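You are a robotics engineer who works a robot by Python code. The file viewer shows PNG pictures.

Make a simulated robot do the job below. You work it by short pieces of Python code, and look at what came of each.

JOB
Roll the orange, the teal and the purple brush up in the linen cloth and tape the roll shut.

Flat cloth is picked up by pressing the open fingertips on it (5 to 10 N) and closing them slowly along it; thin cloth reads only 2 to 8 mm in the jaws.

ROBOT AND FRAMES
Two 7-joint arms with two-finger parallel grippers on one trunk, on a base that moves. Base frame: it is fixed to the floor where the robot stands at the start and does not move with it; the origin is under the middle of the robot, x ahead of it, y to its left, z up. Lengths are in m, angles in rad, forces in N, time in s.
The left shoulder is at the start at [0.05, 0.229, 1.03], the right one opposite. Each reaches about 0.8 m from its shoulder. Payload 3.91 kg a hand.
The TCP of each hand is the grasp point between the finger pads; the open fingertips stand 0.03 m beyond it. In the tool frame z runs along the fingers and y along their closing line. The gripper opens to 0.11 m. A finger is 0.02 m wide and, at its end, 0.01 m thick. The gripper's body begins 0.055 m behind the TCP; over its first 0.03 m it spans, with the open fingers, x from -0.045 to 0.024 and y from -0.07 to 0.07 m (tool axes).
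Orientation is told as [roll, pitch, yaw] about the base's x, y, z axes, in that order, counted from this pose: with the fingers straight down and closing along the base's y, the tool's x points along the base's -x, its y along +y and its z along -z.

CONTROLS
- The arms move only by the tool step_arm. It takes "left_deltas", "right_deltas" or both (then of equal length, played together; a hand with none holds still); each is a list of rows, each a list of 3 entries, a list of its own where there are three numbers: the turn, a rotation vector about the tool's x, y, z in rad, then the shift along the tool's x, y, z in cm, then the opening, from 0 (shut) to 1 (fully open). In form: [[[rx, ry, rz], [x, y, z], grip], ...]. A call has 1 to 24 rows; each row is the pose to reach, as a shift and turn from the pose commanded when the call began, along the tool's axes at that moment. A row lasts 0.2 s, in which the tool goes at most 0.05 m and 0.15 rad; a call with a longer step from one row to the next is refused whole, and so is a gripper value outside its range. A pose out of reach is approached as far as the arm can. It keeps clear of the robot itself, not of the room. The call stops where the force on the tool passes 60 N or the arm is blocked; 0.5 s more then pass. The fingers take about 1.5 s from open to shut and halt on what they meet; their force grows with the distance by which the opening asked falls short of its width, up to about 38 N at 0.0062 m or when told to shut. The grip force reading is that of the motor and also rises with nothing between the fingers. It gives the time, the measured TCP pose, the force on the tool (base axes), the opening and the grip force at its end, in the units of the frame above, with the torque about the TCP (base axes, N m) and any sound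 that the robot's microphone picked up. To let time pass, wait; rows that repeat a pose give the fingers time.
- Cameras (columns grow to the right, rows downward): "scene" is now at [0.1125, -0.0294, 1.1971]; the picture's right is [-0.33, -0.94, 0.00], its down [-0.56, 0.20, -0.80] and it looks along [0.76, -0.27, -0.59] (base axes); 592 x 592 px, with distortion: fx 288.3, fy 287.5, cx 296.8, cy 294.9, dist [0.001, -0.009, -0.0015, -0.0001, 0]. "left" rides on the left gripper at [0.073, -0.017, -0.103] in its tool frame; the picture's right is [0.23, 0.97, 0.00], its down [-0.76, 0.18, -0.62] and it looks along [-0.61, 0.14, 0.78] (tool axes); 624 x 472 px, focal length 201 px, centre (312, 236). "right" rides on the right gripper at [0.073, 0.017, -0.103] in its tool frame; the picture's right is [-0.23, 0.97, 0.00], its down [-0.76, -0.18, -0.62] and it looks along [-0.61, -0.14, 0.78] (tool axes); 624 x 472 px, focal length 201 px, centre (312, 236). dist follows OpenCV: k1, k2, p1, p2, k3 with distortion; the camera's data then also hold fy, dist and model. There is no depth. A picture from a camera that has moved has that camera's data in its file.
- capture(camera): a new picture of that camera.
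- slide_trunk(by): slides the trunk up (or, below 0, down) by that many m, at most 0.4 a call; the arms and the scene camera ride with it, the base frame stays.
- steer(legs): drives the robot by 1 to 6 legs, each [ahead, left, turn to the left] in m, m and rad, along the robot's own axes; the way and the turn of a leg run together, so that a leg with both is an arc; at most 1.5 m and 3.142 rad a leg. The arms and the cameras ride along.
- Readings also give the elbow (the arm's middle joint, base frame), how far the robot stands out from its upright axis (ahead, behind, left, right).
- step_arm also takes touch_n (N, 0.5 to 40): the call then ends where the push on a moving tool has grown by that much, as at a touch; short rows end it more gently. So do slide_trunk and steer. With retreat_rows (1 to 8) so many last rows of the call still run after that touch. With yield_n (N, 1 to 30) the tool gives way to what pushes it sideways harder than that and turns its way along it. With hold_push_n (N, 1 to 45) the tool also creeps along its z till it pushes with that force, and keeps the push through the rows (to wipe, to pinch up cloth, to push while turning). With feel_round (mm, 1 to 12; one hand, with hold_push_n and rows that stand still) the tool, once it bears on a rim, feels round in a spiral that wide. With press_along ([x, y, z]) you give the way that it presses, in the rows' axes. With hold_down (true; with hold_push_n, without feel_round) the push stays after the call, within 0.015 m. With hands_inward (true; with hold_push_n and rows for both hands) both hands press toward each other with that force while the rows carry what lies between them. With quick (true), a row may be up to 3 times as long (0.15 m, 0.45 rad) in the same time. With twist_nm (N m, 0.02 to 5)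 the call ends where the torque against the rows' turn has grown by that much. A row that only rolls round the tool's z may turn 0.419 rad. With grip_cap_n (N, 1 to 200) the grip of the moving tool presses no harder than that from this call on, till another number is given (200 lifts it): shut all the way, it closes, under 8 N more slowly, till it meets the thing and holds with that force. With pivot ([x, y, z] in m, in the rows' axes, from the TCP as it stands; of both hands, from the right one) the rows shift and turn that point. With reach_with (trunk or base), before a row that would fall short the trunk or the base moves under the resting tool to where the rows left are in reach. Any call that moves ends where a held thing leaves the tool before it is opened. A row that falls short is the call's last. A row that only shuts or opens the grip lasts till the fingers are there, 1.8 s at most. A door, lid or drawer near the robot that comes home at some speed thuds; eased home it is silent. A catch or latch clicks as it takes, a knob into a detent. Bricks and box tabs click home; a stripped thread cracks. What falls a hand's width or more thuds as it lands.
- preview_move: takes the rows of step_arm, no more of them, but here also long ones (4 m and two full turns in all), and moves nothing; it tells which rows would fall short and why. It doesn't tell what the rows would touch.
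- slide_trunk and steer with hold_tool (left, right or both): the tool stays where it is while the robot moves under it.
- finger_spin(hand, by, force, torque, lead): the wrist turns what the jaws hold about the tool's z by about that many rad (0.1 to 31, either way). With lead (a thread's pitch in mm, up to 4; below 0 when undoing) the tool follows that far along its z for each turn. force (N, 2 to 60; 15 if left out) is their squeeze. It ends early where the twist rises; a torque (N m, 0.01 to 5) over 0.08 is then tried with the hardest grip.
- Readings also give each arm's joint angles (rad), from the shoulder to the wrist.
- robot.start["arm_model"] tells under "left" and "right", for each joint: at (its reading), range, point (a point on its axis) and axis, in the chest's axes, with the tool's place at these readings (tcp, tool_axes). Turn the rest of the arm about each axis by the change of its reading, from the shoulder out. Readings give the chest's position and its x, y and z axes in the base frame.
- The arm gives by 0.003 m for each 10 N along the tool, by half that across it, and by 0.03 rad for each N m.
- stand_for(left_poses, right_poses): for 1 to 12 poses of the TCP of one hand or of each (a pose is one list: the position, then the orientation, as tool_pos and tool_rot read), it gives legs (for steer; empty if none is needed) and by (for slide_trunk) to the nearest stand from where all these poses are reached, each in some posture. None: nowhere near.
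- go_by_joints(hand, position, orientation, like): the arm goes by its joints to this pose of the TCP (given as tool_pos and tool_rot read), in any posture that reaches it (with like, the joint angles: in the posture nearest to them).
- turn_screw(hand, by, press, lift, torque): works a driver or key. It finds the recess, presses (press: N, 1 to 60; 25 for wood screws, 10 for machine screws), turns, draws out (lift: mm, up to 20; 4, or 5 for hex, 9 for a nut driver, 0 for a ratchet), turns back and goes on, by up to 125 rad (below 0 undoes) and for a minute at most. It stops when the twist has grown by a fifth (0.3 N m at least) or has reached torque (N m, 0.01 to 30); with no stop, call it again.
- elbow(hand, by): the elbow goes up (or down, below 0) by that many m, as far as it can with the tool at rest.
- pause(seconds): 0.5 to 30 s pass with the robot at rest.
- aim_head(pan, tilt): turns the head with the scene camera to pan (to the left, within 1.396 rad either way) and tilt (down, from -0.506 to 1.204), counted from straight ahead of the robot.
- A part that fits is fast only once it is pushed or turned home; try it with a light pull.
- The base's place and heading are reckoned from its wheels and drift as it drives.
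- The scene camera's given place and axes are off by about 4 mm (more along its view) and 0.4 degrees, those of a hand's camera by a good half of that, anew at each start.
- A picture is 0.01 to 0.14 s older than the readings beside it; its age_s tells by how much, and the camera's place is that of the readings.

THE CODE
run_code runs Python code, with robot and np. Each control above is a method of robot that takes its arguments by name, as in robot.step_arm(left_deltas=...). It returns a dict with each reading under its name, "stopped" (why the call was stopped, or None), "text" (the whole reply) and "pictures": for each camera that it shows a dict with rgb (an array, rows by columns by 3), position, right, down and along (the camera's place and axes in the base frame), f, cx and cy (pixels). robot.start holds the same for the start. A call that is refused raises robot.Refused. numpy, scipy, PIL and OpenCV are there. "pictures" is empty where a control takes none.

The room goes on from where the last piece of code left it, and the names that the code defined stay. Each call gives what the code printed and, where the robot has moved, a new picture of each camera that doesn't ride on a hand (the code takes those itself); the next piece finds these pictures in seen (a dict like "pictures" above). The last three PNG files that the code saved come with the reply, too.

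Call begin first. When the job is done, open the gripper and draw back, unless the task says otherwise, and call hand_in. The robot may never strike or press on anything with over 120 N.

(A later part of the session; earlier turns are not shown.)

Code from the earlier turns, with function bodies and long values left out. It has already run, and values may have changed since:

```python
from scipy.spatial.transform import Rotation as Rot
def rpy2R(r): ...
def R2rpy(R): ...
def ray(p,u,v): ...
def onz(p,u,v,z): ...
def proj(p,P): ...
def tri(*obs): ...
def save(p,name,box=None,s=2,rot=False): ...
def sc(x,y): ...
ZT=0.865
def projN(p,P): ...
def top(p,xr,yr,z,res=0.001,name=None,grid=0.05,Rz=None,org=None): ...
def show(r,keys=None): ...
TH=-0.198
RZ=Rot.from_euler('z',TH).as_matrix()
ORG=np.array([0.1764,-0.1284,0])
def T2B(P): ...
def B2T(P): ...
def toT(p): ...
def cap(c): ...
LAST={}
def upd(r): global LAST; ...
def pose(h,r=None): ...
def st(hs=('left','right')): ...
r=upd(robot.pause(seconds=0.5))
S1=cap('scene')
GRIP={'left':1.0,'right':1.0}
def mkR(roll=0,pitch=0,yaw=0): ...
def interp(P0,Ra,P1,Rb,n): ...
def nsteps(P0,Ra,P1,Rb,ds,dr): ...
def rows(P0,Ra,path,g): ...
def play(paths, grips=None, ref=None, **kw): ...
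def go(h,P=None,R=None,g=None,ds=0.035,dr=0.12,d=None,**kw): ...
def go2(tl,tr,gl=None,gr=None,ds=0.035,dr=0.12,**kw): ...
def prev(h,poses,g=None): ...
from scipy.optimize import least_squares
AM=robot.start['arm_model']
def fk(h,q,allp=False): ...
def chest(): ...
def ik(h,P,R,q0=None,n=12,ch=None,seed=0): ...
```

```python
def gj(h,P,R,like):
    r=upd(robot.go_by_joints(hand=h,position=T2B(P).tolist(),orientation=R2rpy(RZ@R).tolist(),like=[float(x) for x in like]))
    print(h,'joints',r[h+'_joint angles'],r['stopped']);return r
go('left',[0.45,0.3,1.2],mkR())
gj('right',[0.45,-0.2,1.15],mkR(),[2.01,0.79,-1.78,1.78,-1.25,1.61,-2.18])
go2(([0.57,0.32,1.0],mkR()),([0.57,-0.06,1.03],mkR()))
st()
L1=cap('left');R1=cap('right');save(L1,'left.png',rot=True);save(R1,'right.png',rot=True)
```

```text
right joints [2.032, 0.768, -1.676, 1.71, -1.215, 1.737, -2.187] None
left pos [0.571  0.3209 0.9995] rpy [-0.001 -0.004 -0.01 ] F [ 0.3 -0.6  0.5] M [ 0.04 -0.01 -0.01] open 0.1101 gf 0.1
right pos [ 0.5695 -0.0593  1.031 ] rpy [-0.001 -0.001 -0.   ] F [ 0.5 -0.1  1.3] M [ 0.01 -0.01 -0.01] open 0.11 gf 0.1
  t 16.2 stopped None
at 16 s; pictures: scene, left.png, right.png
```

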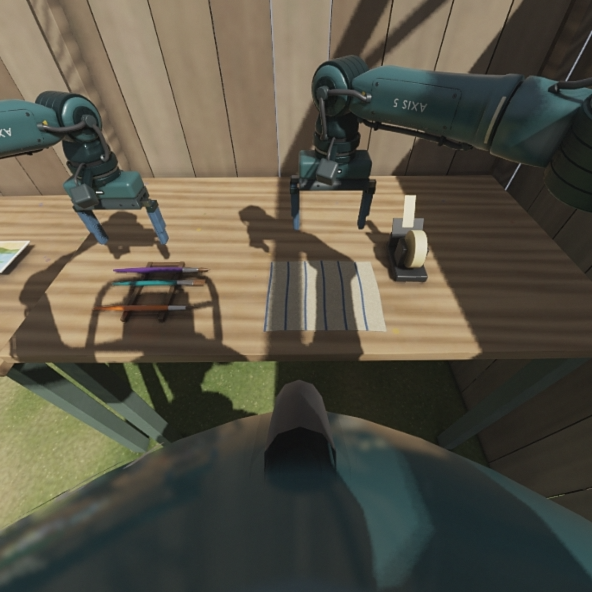

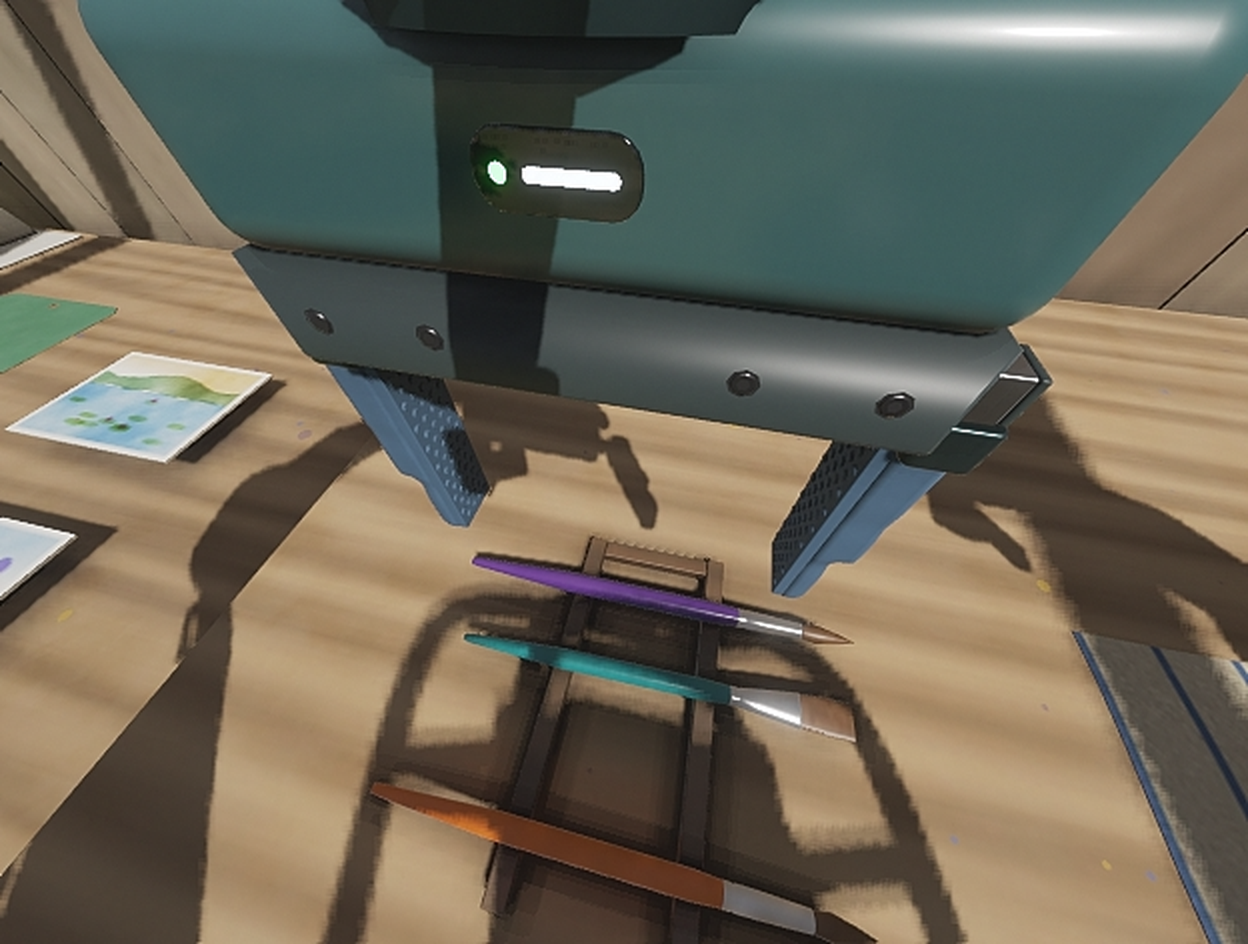

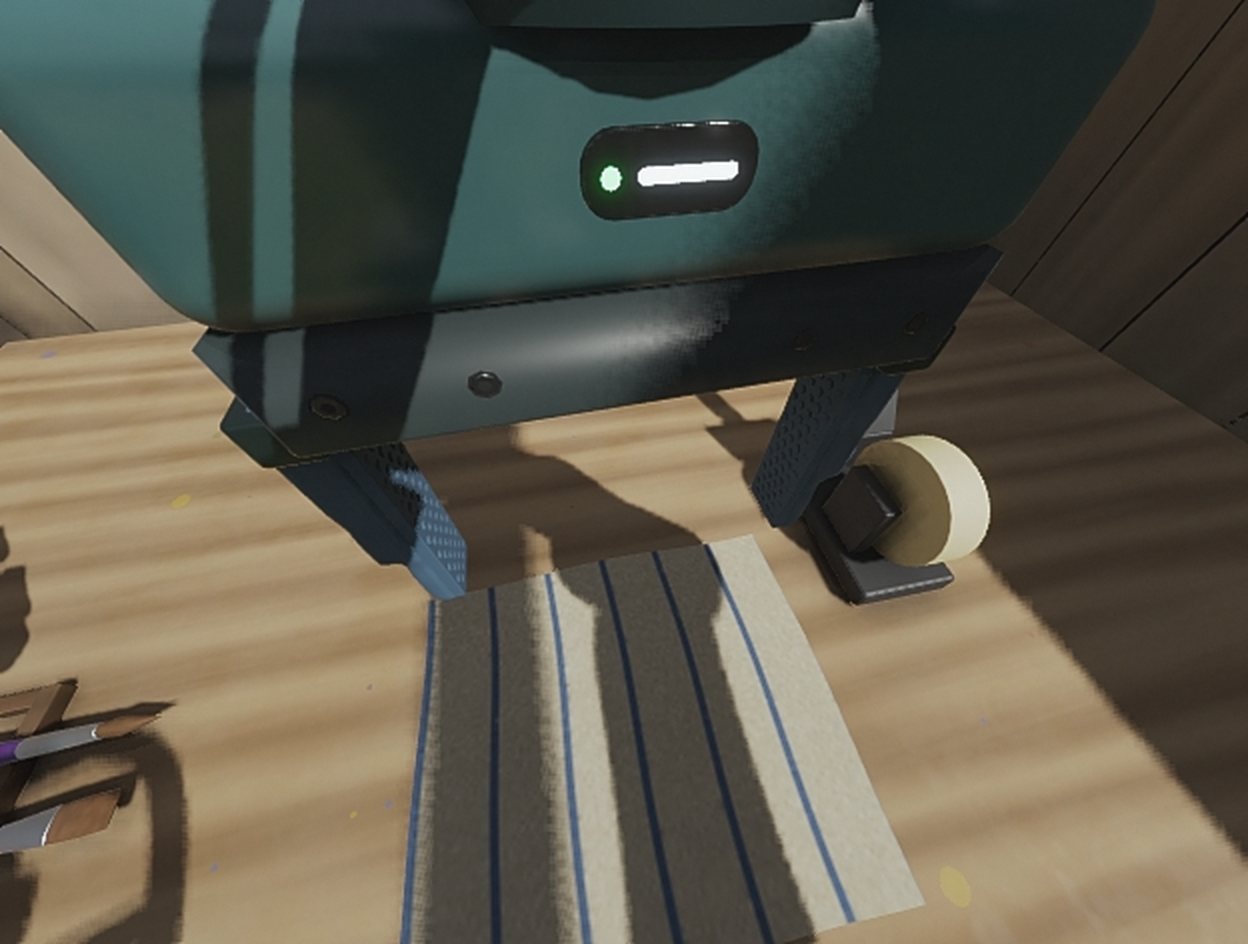

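```python
def rp(p,x,y,s=2): return (p,(p['rgb'].shape[1]*s-1-x)/s-0.25,(p['rgb'].shape[0]*s-1-y)/s-0.25)
go2(([0.54,0.30,1.02],mkR(0,0,1.57)),([0.64,-0.17,1.06],mkR(0,0,-1.57)))
st()
L2=cap('left');R2=cap('right');save(L2,'left.png',rot=True);save(R2,'right.png',rot=True)
top(L1,(0.42,0.66),(0.18,0.46),0.88,res=0.0003,name='a.png',grid=0.02);
```

```text
left pos [0.5396 0.2996 1.0197] rpy [-0.000e+00  1.000e-03  1.576e+00] F [-0.3 -0.3 -0.3] M [ 0.02 -0.01  0.01] open 0.1101 gf 0.1
right pos [ 0.6381 -0.1715  1.0586] rpy [-0.004  0.004 -1.568] F [ 0.7 -0.3 -0.6] M [-0.04 -0.01  0.  ] open 0.11 gf 0.1
  t 19.4 stopped None
at 19 s; pictures: scene, left.png, right.png, a.png
```

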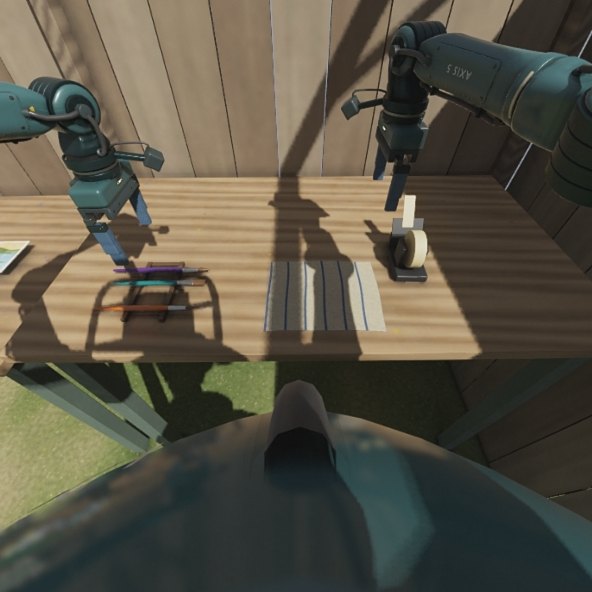

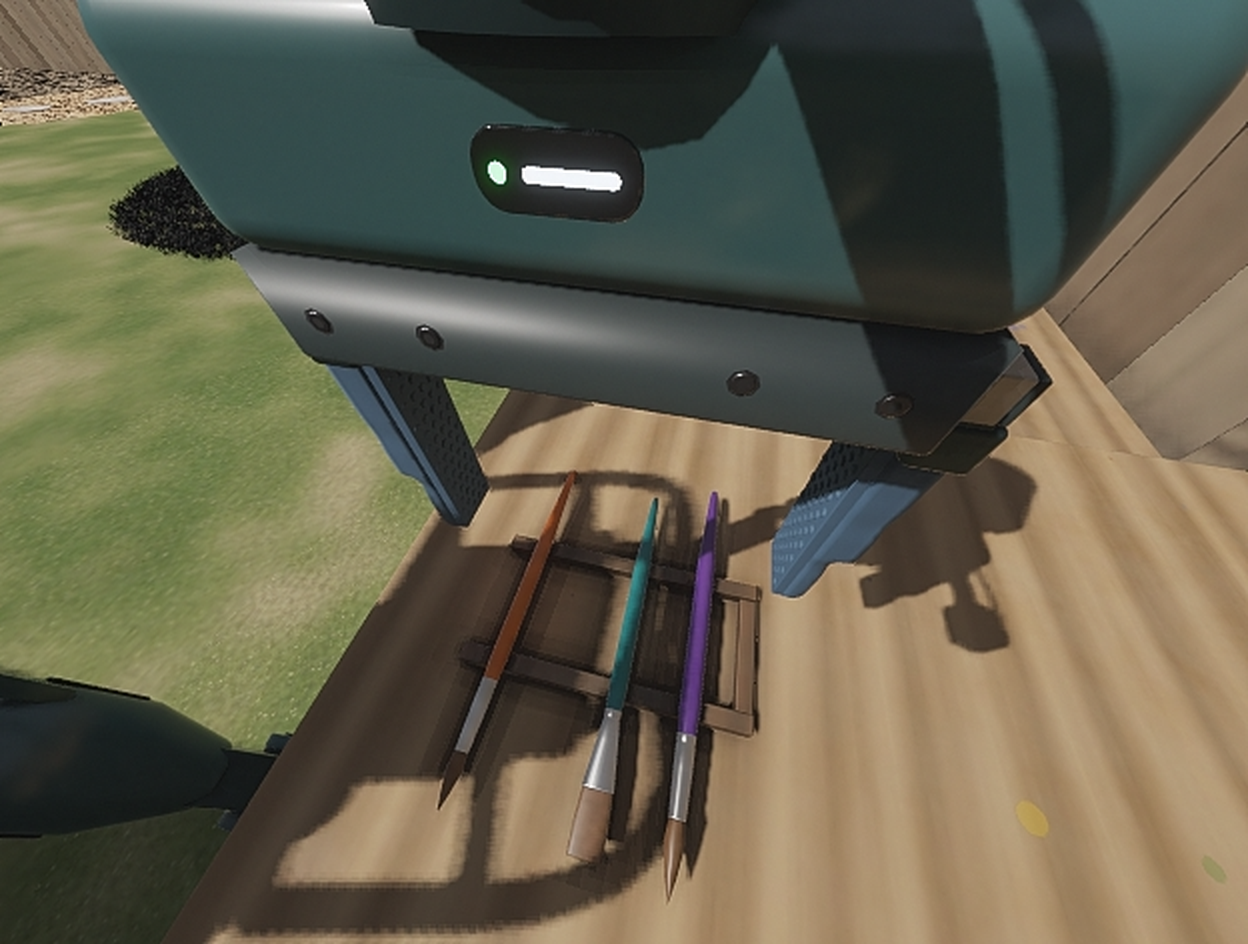

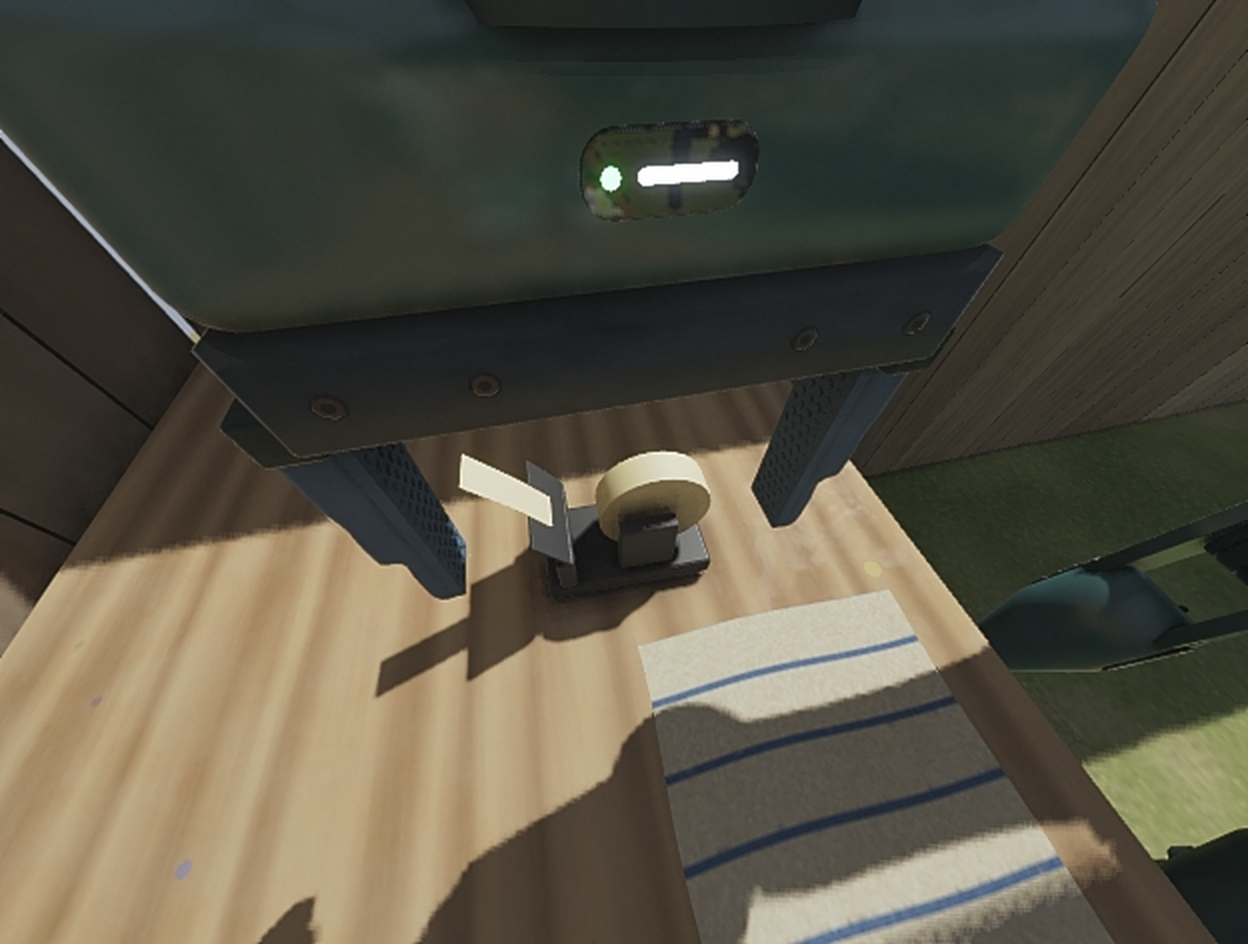

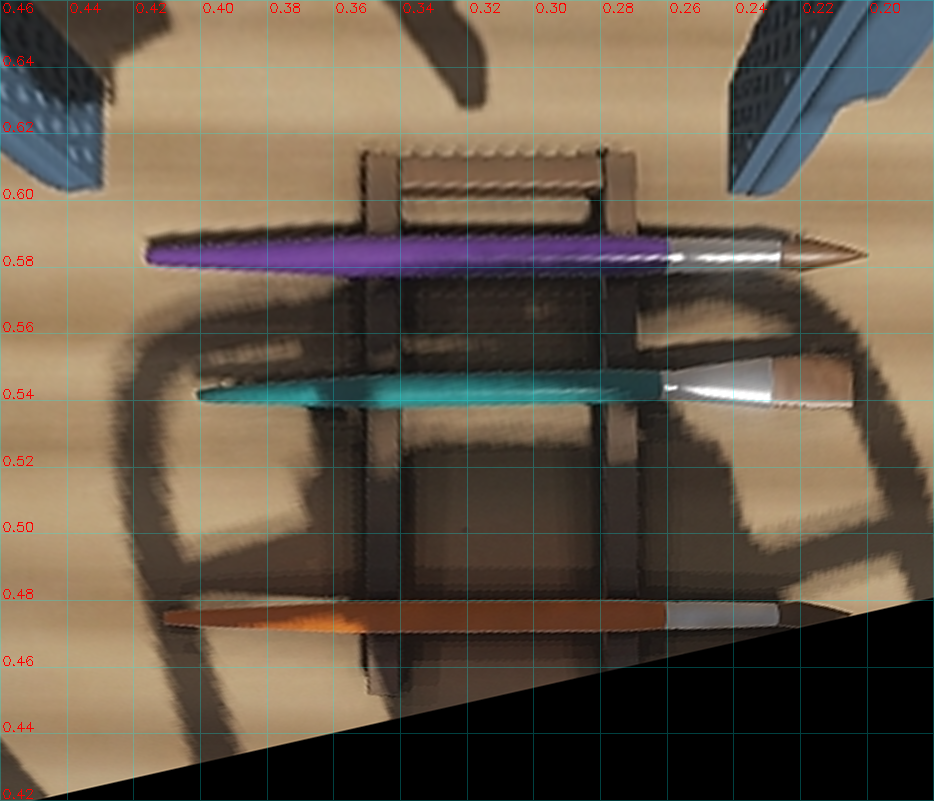

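```python
print('purple end',tri(rp(L1,473,560),rp(L2,715,490)))
print('purple tip',tri(rp(L1,852,642),rp(L2,668,902)))
print('purple ferrule',tri(rp(L1,739,617),rp(L2,686,735)))
print('teal end',tri(rp(L1,464,637),rp(L2,656,498)))
print('teal ferrule',tri(rp(L1,730,695),rp(L2,614,710)))
print('orange end',tri(rp(L1,371,790),rp(L2,574,471)))
print('orange ferrule',tri(rp(L1,724,896),rp(L2,490,679)))
print('rail far right',tri(rp(L1,723,562),rp(L2,754,735)))
def sb(x,y): return (S1,240+x/6-.5,180+y/6-.5)
print('tape top L',tri(sb(991,90),rp(R2,459,488)))
print('tape top R',tri(sb(1056,91),rp(R2,463,455)))
print('tape bot L',tri(sb(973,281),rp(R2,553,527)))
print('tape bot R',tri(sb(1040,282),rp(R2,550,497)))
print('blade top L',tri(sb(920,229),rp(R2,531,548)))
print('blade top R',tri(sb(1105,229),rp(R2,526,462)))
print('cloth far right',tri(sb(783,487),rp(R2,639,646),rp(R1,752,535)))
print('cloth near right',tri(sb(881,906),rp(R2,890,591),rp(R1,924,904)))
print('cloth far left',tri(sb(186,490),rp(L1,1073,631),rp(R1,429,600)))
top(R1,(0.40,0.66),(-0.2,0.09),0.866,res=0.0003,name='a.png',grid=0.02);
top(R2,(0.40,0.66),(-0.2,0.09),0.866,res=0.0003,name='b.png',grid=0.02);
save(R2,'c.png',(250,160,410,260),8,True)
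```

```text
purple end (array([0.5836, 0.4166, 0.8768]), [[-0.4, -0.7], [-0.5, 0.4]])
purple tip (array([0.5848, 0.1966, 0.874 ]), [[-1.1, -1.3], [-1.5, 1.1]])
purple ferrule (array([0.5838, 0.2575, 0.8771]), [[-0.8, -1.2], [-1.2, 0.8]])
teal end (array([0.5417, 0.4032, 0.8715]), [[-0.6, -1.2], [-0.7, 0.6]])
teal ferrule (array([0.5448, 0.2598, 0.8744]), [[-0.7, -1.2], [-0.9, 0.5]])
orange end (array([0.4718, 0.4157, 0.868 ]), [[-0.2, -1.0], [-0.4, 0.3]])
orange ferrule (array([0.4738, 0.2582, 0.8744]), [[-0.7, -1.7], [-0.9, 0.3]])
rail far right (array([0.6199, 0.2669, 0.868 ]), [[-0.6, -1.0], [-1.1, 0.8]])
tape top L (array([ 0.7107, -0.243 ,  0.9888]), [[-0.5, 0.3], [0.2, 1.1]])
tape top R (array([ 0.7091, -0.2668,  0.9889]), [[-0.6, 0.5], [0.4, 1.3]])
tape bot L (array([ 0.6676, -0.2413,  0.9339]), [[-0.3, 0.1], [0.1, 0.5]])
tape bot R (array([ 0.6668, -0.2664,  0.9336]), [[-0.5, 0.3], [0.2, 0.9]])
blade top L (array([ 0.6811, -0.2206,  0.9483]), [[-0.1, 0.1], [0.0, 0.3]])
blade top R (array([ 0.6789, -0.2895,  0.9486]), [[-0.7, 0.5], [0.3, 1.3]])
cloth far right (array([ 0.6234, -0.1734,  0.866 ]), [[-0.4, 0.7], [-0.6, 0.1], [-0.4, 1.6]])
cloth near right (array([ 0.425 , -0.1704,  0.8643]), [[-1.3, 0.5], [-0.3, 0.6], [-1.2, 1.9]])
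cloth far left (array([0.6267, 0.0643, 0.8617]), [[-0.6, 0.7], [-1.3, 0.7], [-0.4, 0.4]])
at 19 s; pictures: a.png, b.png, c.png
```

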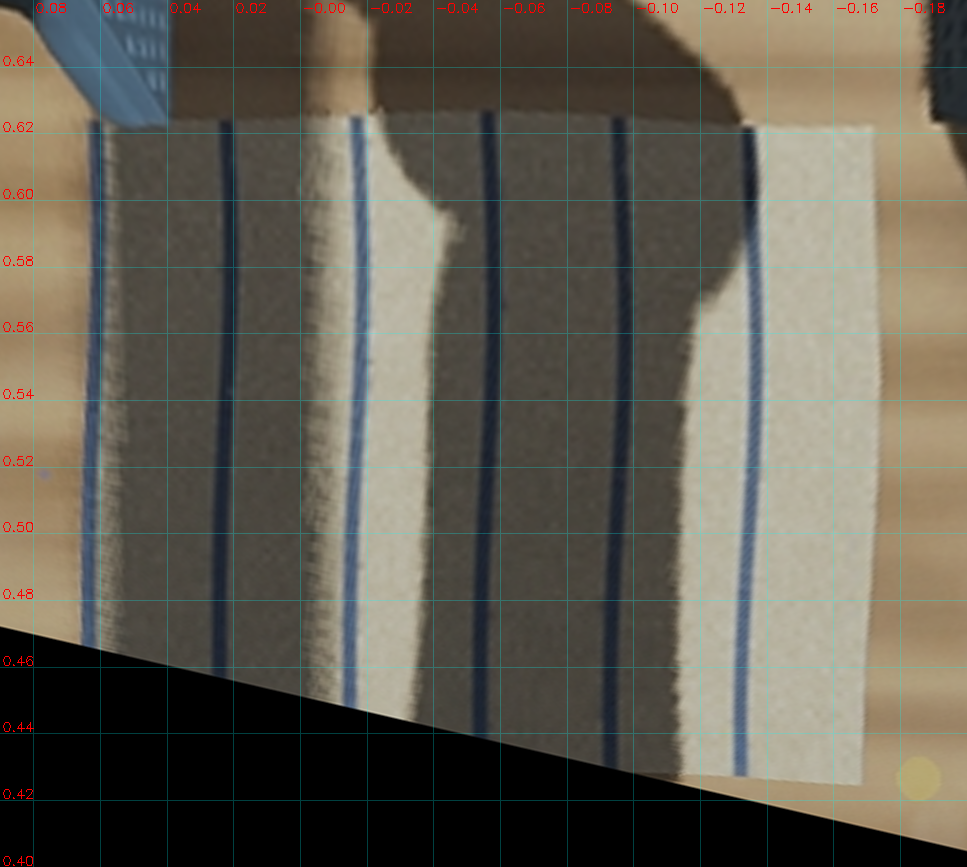

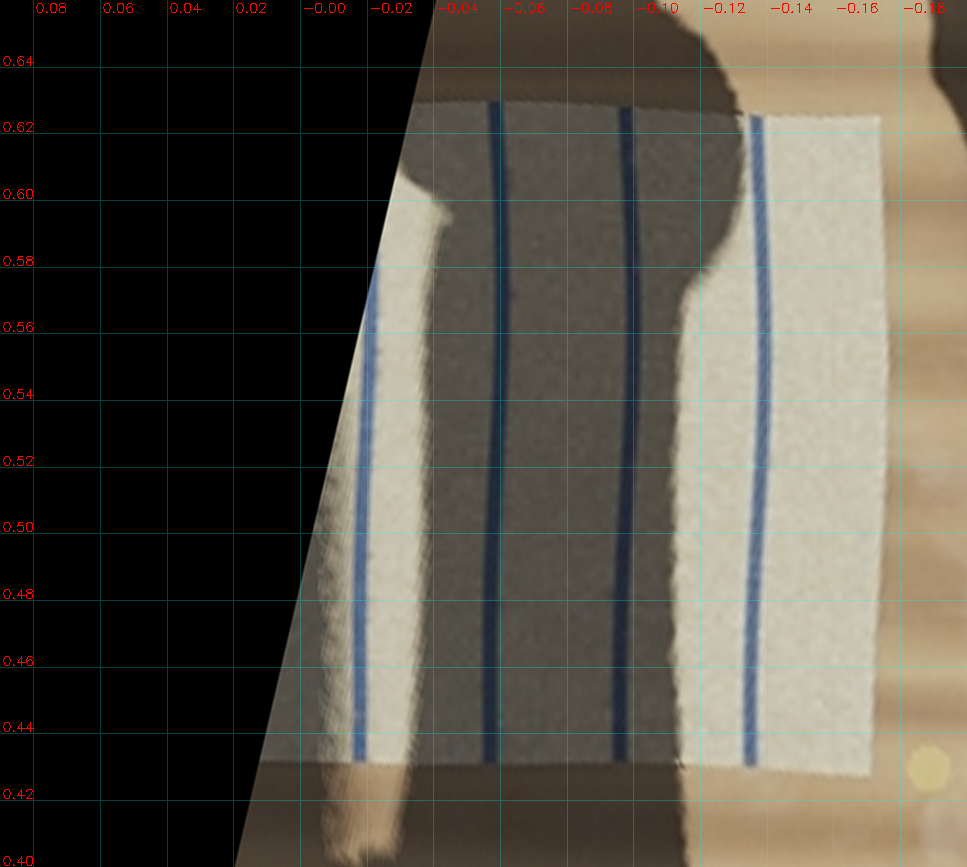

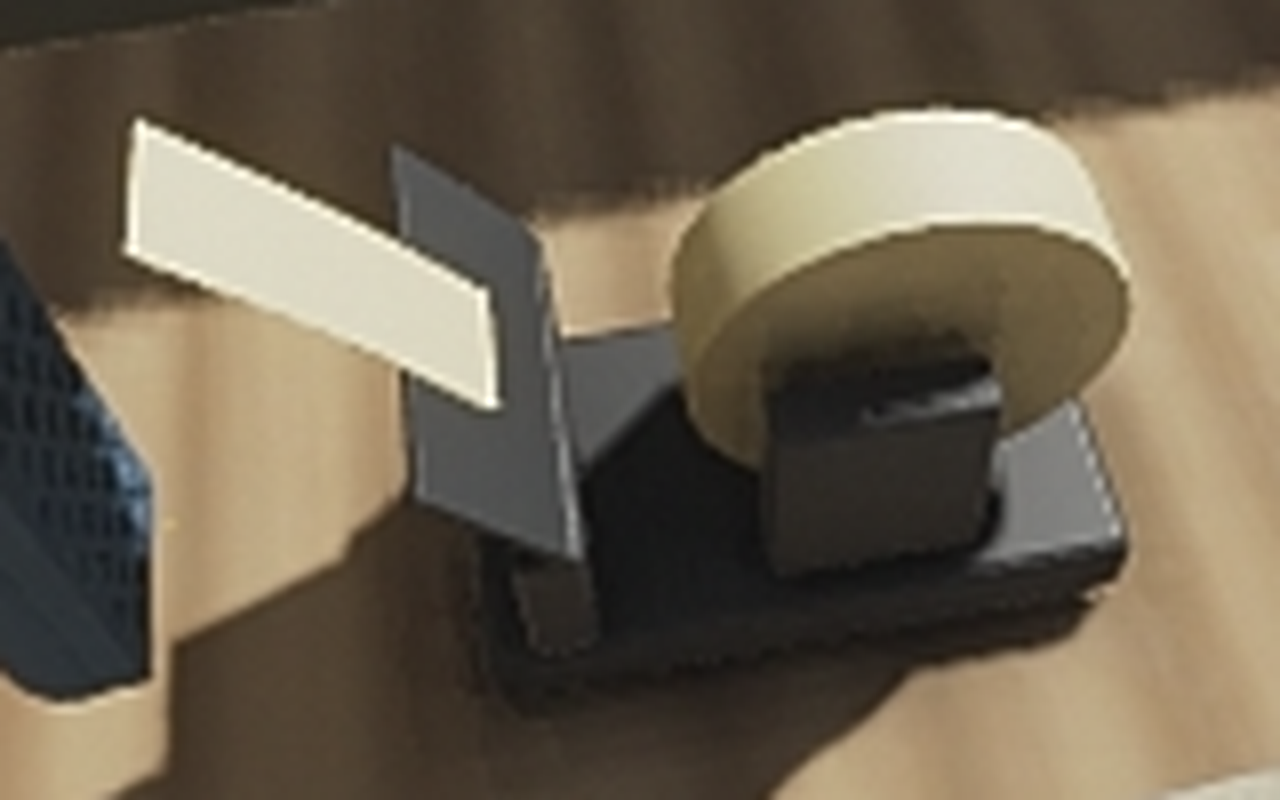

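```python
RL=mkR(0,0,np.pi/2)
go2(([0.5,0.14,0.93],RL),([0.47,-0.30,1.10],None),gl=0.3)
r=go('left',[0.5,0.14,0.885],RL,ds=0.003,touch_n=3);st(['left']);print(r['text'][:300])
r=upd(robot.pause(seconds=0.6));st(['left']);print(r['left_mean force'])
go('left',[0.5,0.14,0.95],RL);st(['left'])
```

```text
STOP: stopped in row 16 (left hand): the force on the tool changed by as much as was asked; the commanded pose now lies on the row's line, as far along as the tool got
left pos [0.499  0.1382 0.8901] rpy [-0.    -0.003  1.57 ] F [-0.9  0.9  0.6] M [ 0.03  0.02 -0.01] open 0.0326 gf 0.0
  t 24.9 stopped stopped in row 16 (left hand): the force on the tool changed by as much as was asked; the commanded pose now lies on the row's line, as far along as the tool got
time: 24.9
left_tool_pos: [0.6928, -0.091, 0.8901]
left_tool_rot: [0.0, -0.003, 1.372]
left_force: [-0.7, 1.1, 0.6]
left_moment: [0.03, 0.01, -0.01]
left_opening: 0.0326
left_gripper_force: 0.0
left_joint angles: [1.752, 0.44, -2.176, 1.522, -1.356, 1.061, -0.597]
left_elbow: [0.5729, 0.1444, 1.2236
left pos [0.4989 0.1387 0.8904] rpy [-0.    -0.003  1.57 ] F [-0.2  0.2  0.4] M [0.   0.03 0.01] open 0.0326 gf 0.1
  t 25.5 stopped None
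[-0.25, 0.16, 0.06]
off left [ 0.002   0.0025 -0.0015] 0.003
left pos [0.502  0.1425 0.9485] rpy [-0.    -0.003  1.57 ] F [-0.1 -0.1  0.7] M [-0.03 -0.01  0.  ] open 0.0326 gf 0.0
  t 26.3 stopped None
at 26 s; pictures: scene
```

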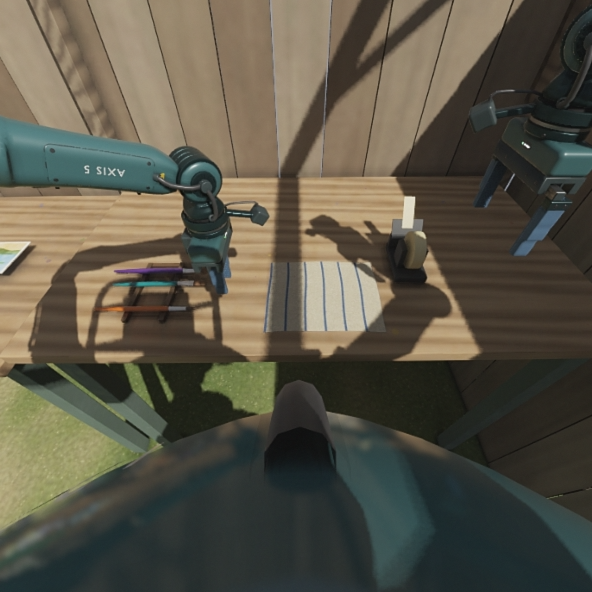

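```python
CMD={h:pose(h) for h in('left','right')}
CMD['left']=(np.array([0.5014,0.1418,0.949]),CMD['left'][1])
def sync(h): CMD[h]=pose(h)
def play(paths,grips=None,**kw):
    grips=grips or {}
    n=max(len(p) for p in paths.values());G={}
    for h in paths:
        paths[h]=list(paths[h])+[paths[h][-1]]*(n-len(paths[h]))
        g=grips.get(h); g=GRIP[h] if g is None else g
        g=list(g) if hasattr(g,'__len__') else [g]*n
        G[h]=g+[g[-1]]*(n-len(g))
    for i in range(0,n,24):
        a={h+'_deltas':rows(*CMD[h],paths[h][i:i+24],G[h][i:i+24]) for h in paths}
        r=upd(robot.step_arm(**a,**kw))
        for h in paths:
            CMD[h]=paths[h][i:i+24][-1];GRIP[h]=G[h][i:i+24][-1]
            P1,R1=pose(h)
            if r['stopped'] or 'hold_push_n' in kw: sync(h)
            elif np.linalg.norm(P1-CMD[h][0])>0.005 or Rot.from_matrix(R1.T@CMD[h][1]).magnitude()>0.04:
                print('OFF',h,(P1-CMD[h][0]).round(4),round(Rot.from_matrix(R1.T@CMD[h][1]).magnitude(),3),r['text'][-300:])
        if r['stopped']: print('STOP:',r['stopped']);break
    return r
def go(h,P=None,R=None,g=None,ds=0.035,dr=0.12,d=None,n=None,**kw):
    P0,Ra=CMD[h]
    P=P0 if P is None else np.array(P,float); R=Ra if R is None else R
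    if d is not None: P=P+np.array(d,float)
    return play({h:interp(P0,Ra,P,R,n or nsteps(P0,Ra,P,R,ds,dr))},{h:g},**kw)
def go2(tl,tr,gl=None,gr=None,ds=0.035,dr=0.12,n=None,**kw):
    T={'left':tl,'right':tr};cur=CMD
    T={h:(cur[h][0] if T[h][0] is None else np.array(T[h][0],float),cur[h][1] if T[h][1] is None else T[h][1]) for h in T}
    n=n or max(nsteps(*cur[h],*T[h],ds,dr) for h in T)
    return play({h:interp(*cur[h],*T[h],n) for h in T},{'left':gl,'right':gr},**kw)
def gj(h,P,R,like):
    r=upd(robot.go_by_joints(hand=h,position=T2B(P).tolist(),orientation=R2rpy(RZ@R).tolist(),like=[float(x) for x in like]))
    CMD[h]=(np.array(P,float),R)
    print(h,'joints',r[h+'_joint angles'],r['stopped'],(pose(h)[0]-P).round(4));return r
def prev(h,poses,g=None):
    r=robot.preview_move(**{h+'_deltas':rows(*CMD[h],[(np.array(P,float),R) for P,R in poses],GRIP[h] if g is None else g)})
    return r['text']
def grip(h,w,n=1,**kw):
    g0=GRIP[h];g=w/0.11
    return play({h:[CMD[h]]*n},{h:[g0+(g-g0)*(k+1)/n for k in range(n)]},**kw)
def mf(h,t=0.6):
    r=upd(robot.pause(seconds=t));return (RZ.T@np.array(r[h+'_mean force'])).round(2)
go('left',[0.5,0.14,0.896],RL,ds=0.015)
for z in [0.893,0.891,0.890,0.889,0.888]:
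    go('left',[0.5,0.14,z],RL);f=mf('left');print(z,pose('left')[0].round(4),f)
    if f[2]>5:break
go('left',[0.5,0.14,0.95],RL);st(['left'])
```

```text
0.893 [0.4989 0.14   0.893 ] [-0.23  0.25 -0.06]
0.891 [0.4981 0.1382 0.8903] [-0.07  0.13  0.16]
0.89 [0.498  0.1383 0.8907] [-0.11  0.31  0.51]
0.889 [0.498  0.1383 0.8907] [-0.38  0.21  2.62]
0.888 [0.4982 0.1383 0.8906] [-2.68  0.85  5.03]
left pos [0.4992 0.1388 0.9497] rpy [1.00e-03 8.00e-03 1.57e+00] F [-0.7  0.5  0.4] M [-0.    0.01  0.01] open 0.0322 gf 0.1
  t 34.0 stopped None
at 34 s; pictures: scene
```

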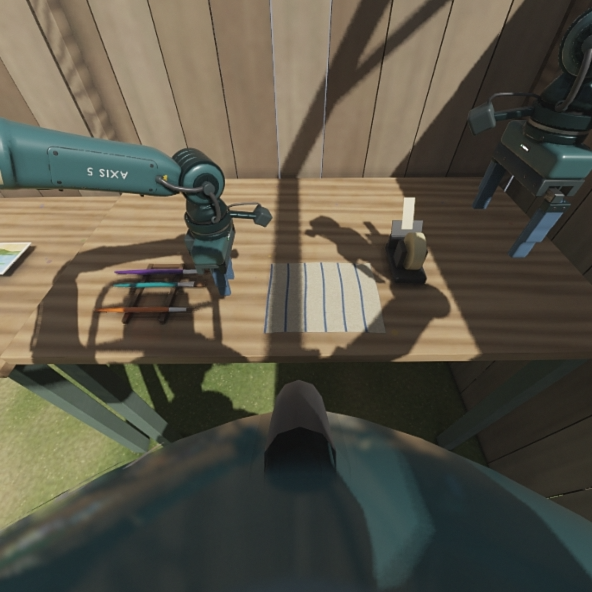

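```python
ZT=0.8605;ZC=0.8905
go('left',[0.4745,0.308,0.95],RL,g=0.034/0.11)
go('left',[0.4745,0.308,0.915],RL,ds=0.015);st(['left'])
p=cap('left');save(p,'left.png',rot=True)
top(p,(0.42,0.66),(0.18,0.46),0.874,res=0.0003,name='a.png',grid=0.02);
```

```text
left pos [0.4729 0.3054 0.9144] rpy [-1.000e-03  1.000e-02  1.569e+00] F [-0.9 -0.7 -0.4] M [0.01 0.01 0.02] open 0.0339 gf 0.1
  t 36.5 stopped None
at 36 s; pictures: scene, left.png, a.png
```

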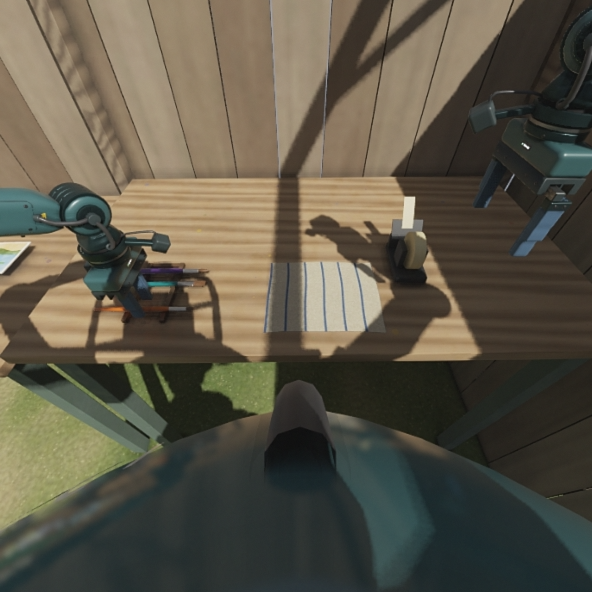

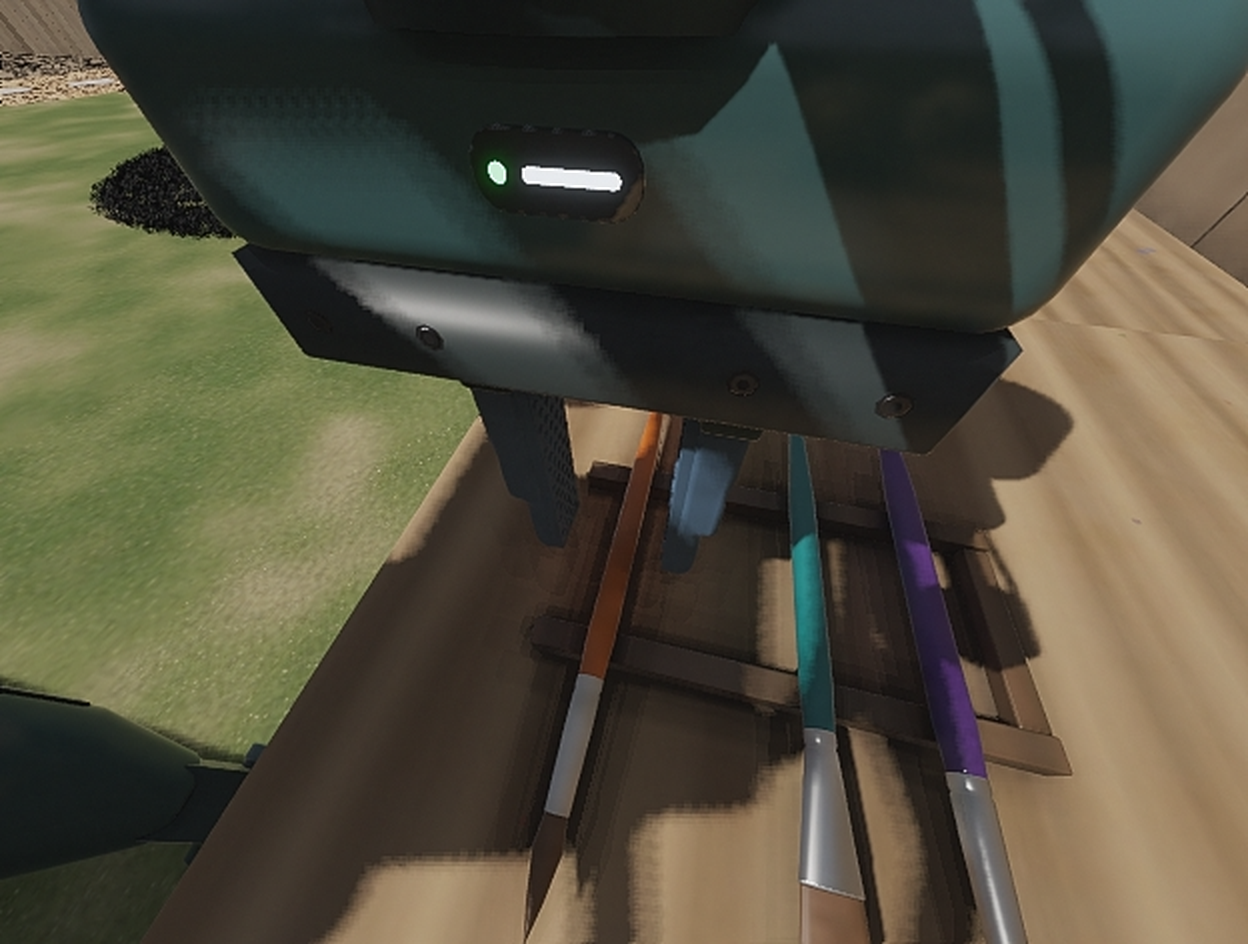

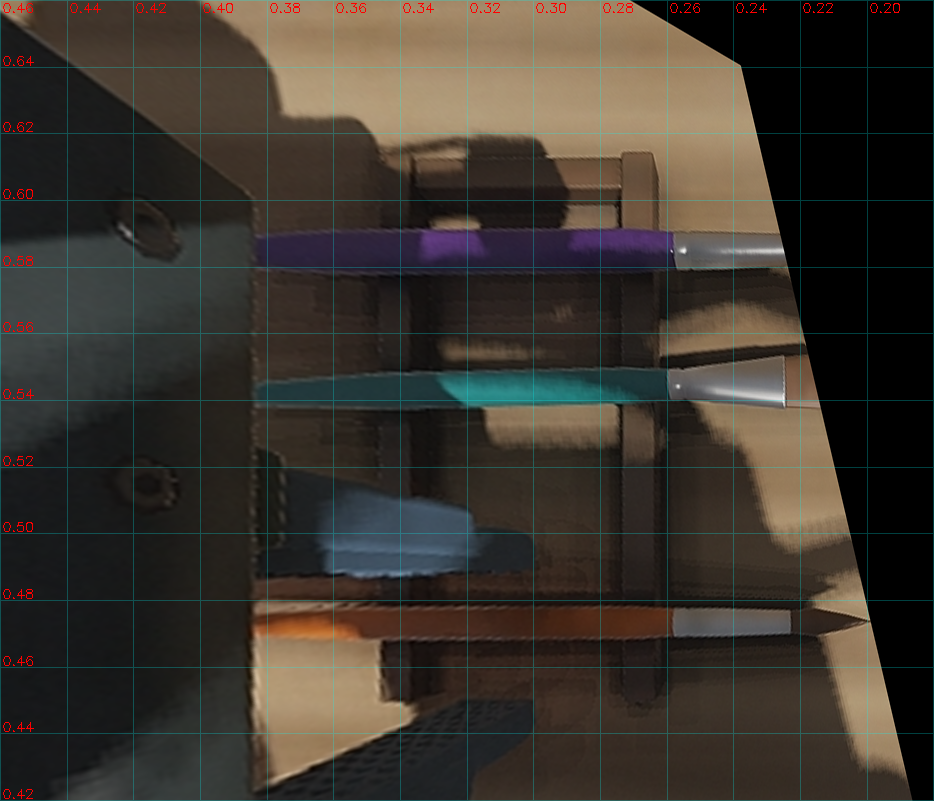

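```python
go('left',[0.4745,0.308,0.8995],RL,ds=0.008)
grip('left',0,grip_cap_n=10);st(['left'])
go('left',d=[0,0,0.04],ds=0.012);st(['left'])
go('left',[0.473,-0.052,0.93],RL);st(['left'])
p=cap('left');save(p,'left.png',rot=True)
```

```text
left pos [0.4735 0.3059 0.8976] rpy [-0.002  0.011  1.575] F [-0.3 -0.3 -0.1] M [-0.01 -0.    0.04] open 0.0092 gf 8.8
  t 39.4 stopped None
left pos [0.4724 0.3064 0.9383] rpy [-0.002  0.011  1.577] F [-0.6 -0.   0.7] M [ 0.02 -0.01  0.04] open 0.0092 gf 7.9
  t 40.5 stopped None
left pos [ 0.4728 -0.0526  0.9305] rpy [1.000e-03 9.000e-03 1.574e+00] F [ 0.8  0.6 -0.8] M [ 0.02 -0.01  0.05] open 0.0092 gf 7.8
  t 43.2 stopped None
at 43 s; pictures: scene, left.png
```

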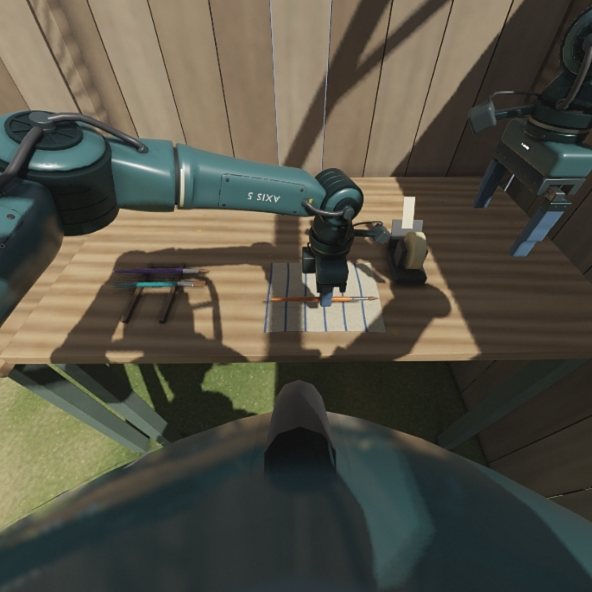

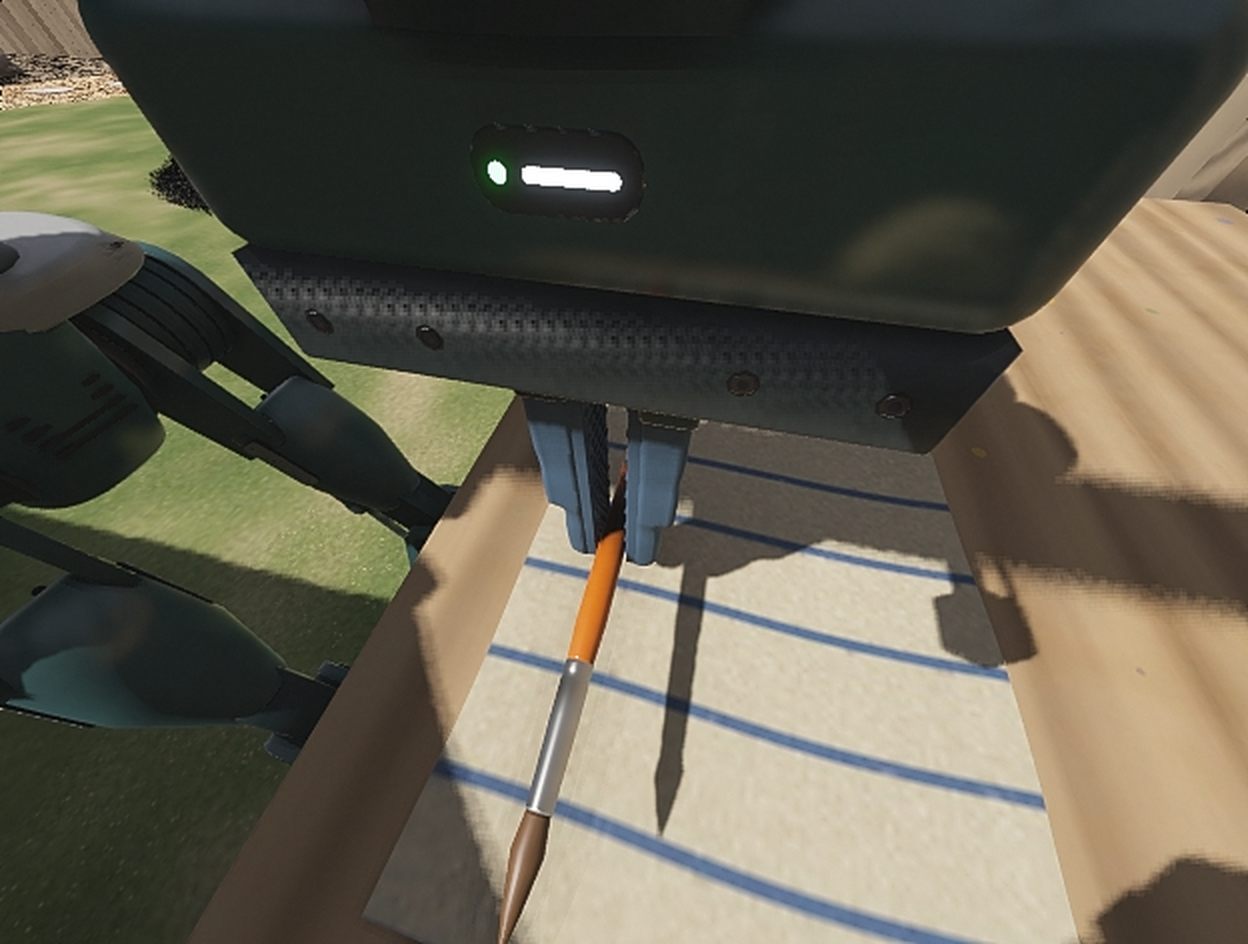

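```python
go('left',[0.475,-0.052,0.902],RL,ds=0.01)
for z in [0.898,0.896,0.895]:
    go('left',[0.475,-0.052,z],RL);f=mf('left');print(z,pose('left')[0].round(4),f)
    if f[2]>1.5:break
grip('left',0.018);st(['left'])
go('left',d=[0,0,0.04],ds=0.01)
p=cap('left');save(p,'left.png',rot=True)
top(p,(0.40,0.66),(-0.2,0.09),0.867,res=0.0003,name='a.png',grid=0.02);
```

```text
0.898 [ 0.4748 -0.0547  0.8991] [-0.21  0.09 -0.02]
0.896 [ 0.4751 -0.0547  0.897 ] [ 0.03 -0.01 -0.28]
0.895 [ 0.475  -0.0541  0.8954] [ 0.22 -0.24 -0.37]
left pos [ 0.4749 -0.0542  0.8954] rpy [-0.     0.01   1.574] F [ 0.1 -0.7  0. ] M [ 0.03 -0.01  0.  ] open 0.0178 gf 0.0
  t 47.9 stopped None
at 49 s; pictures: scene, left.png, a.png
```

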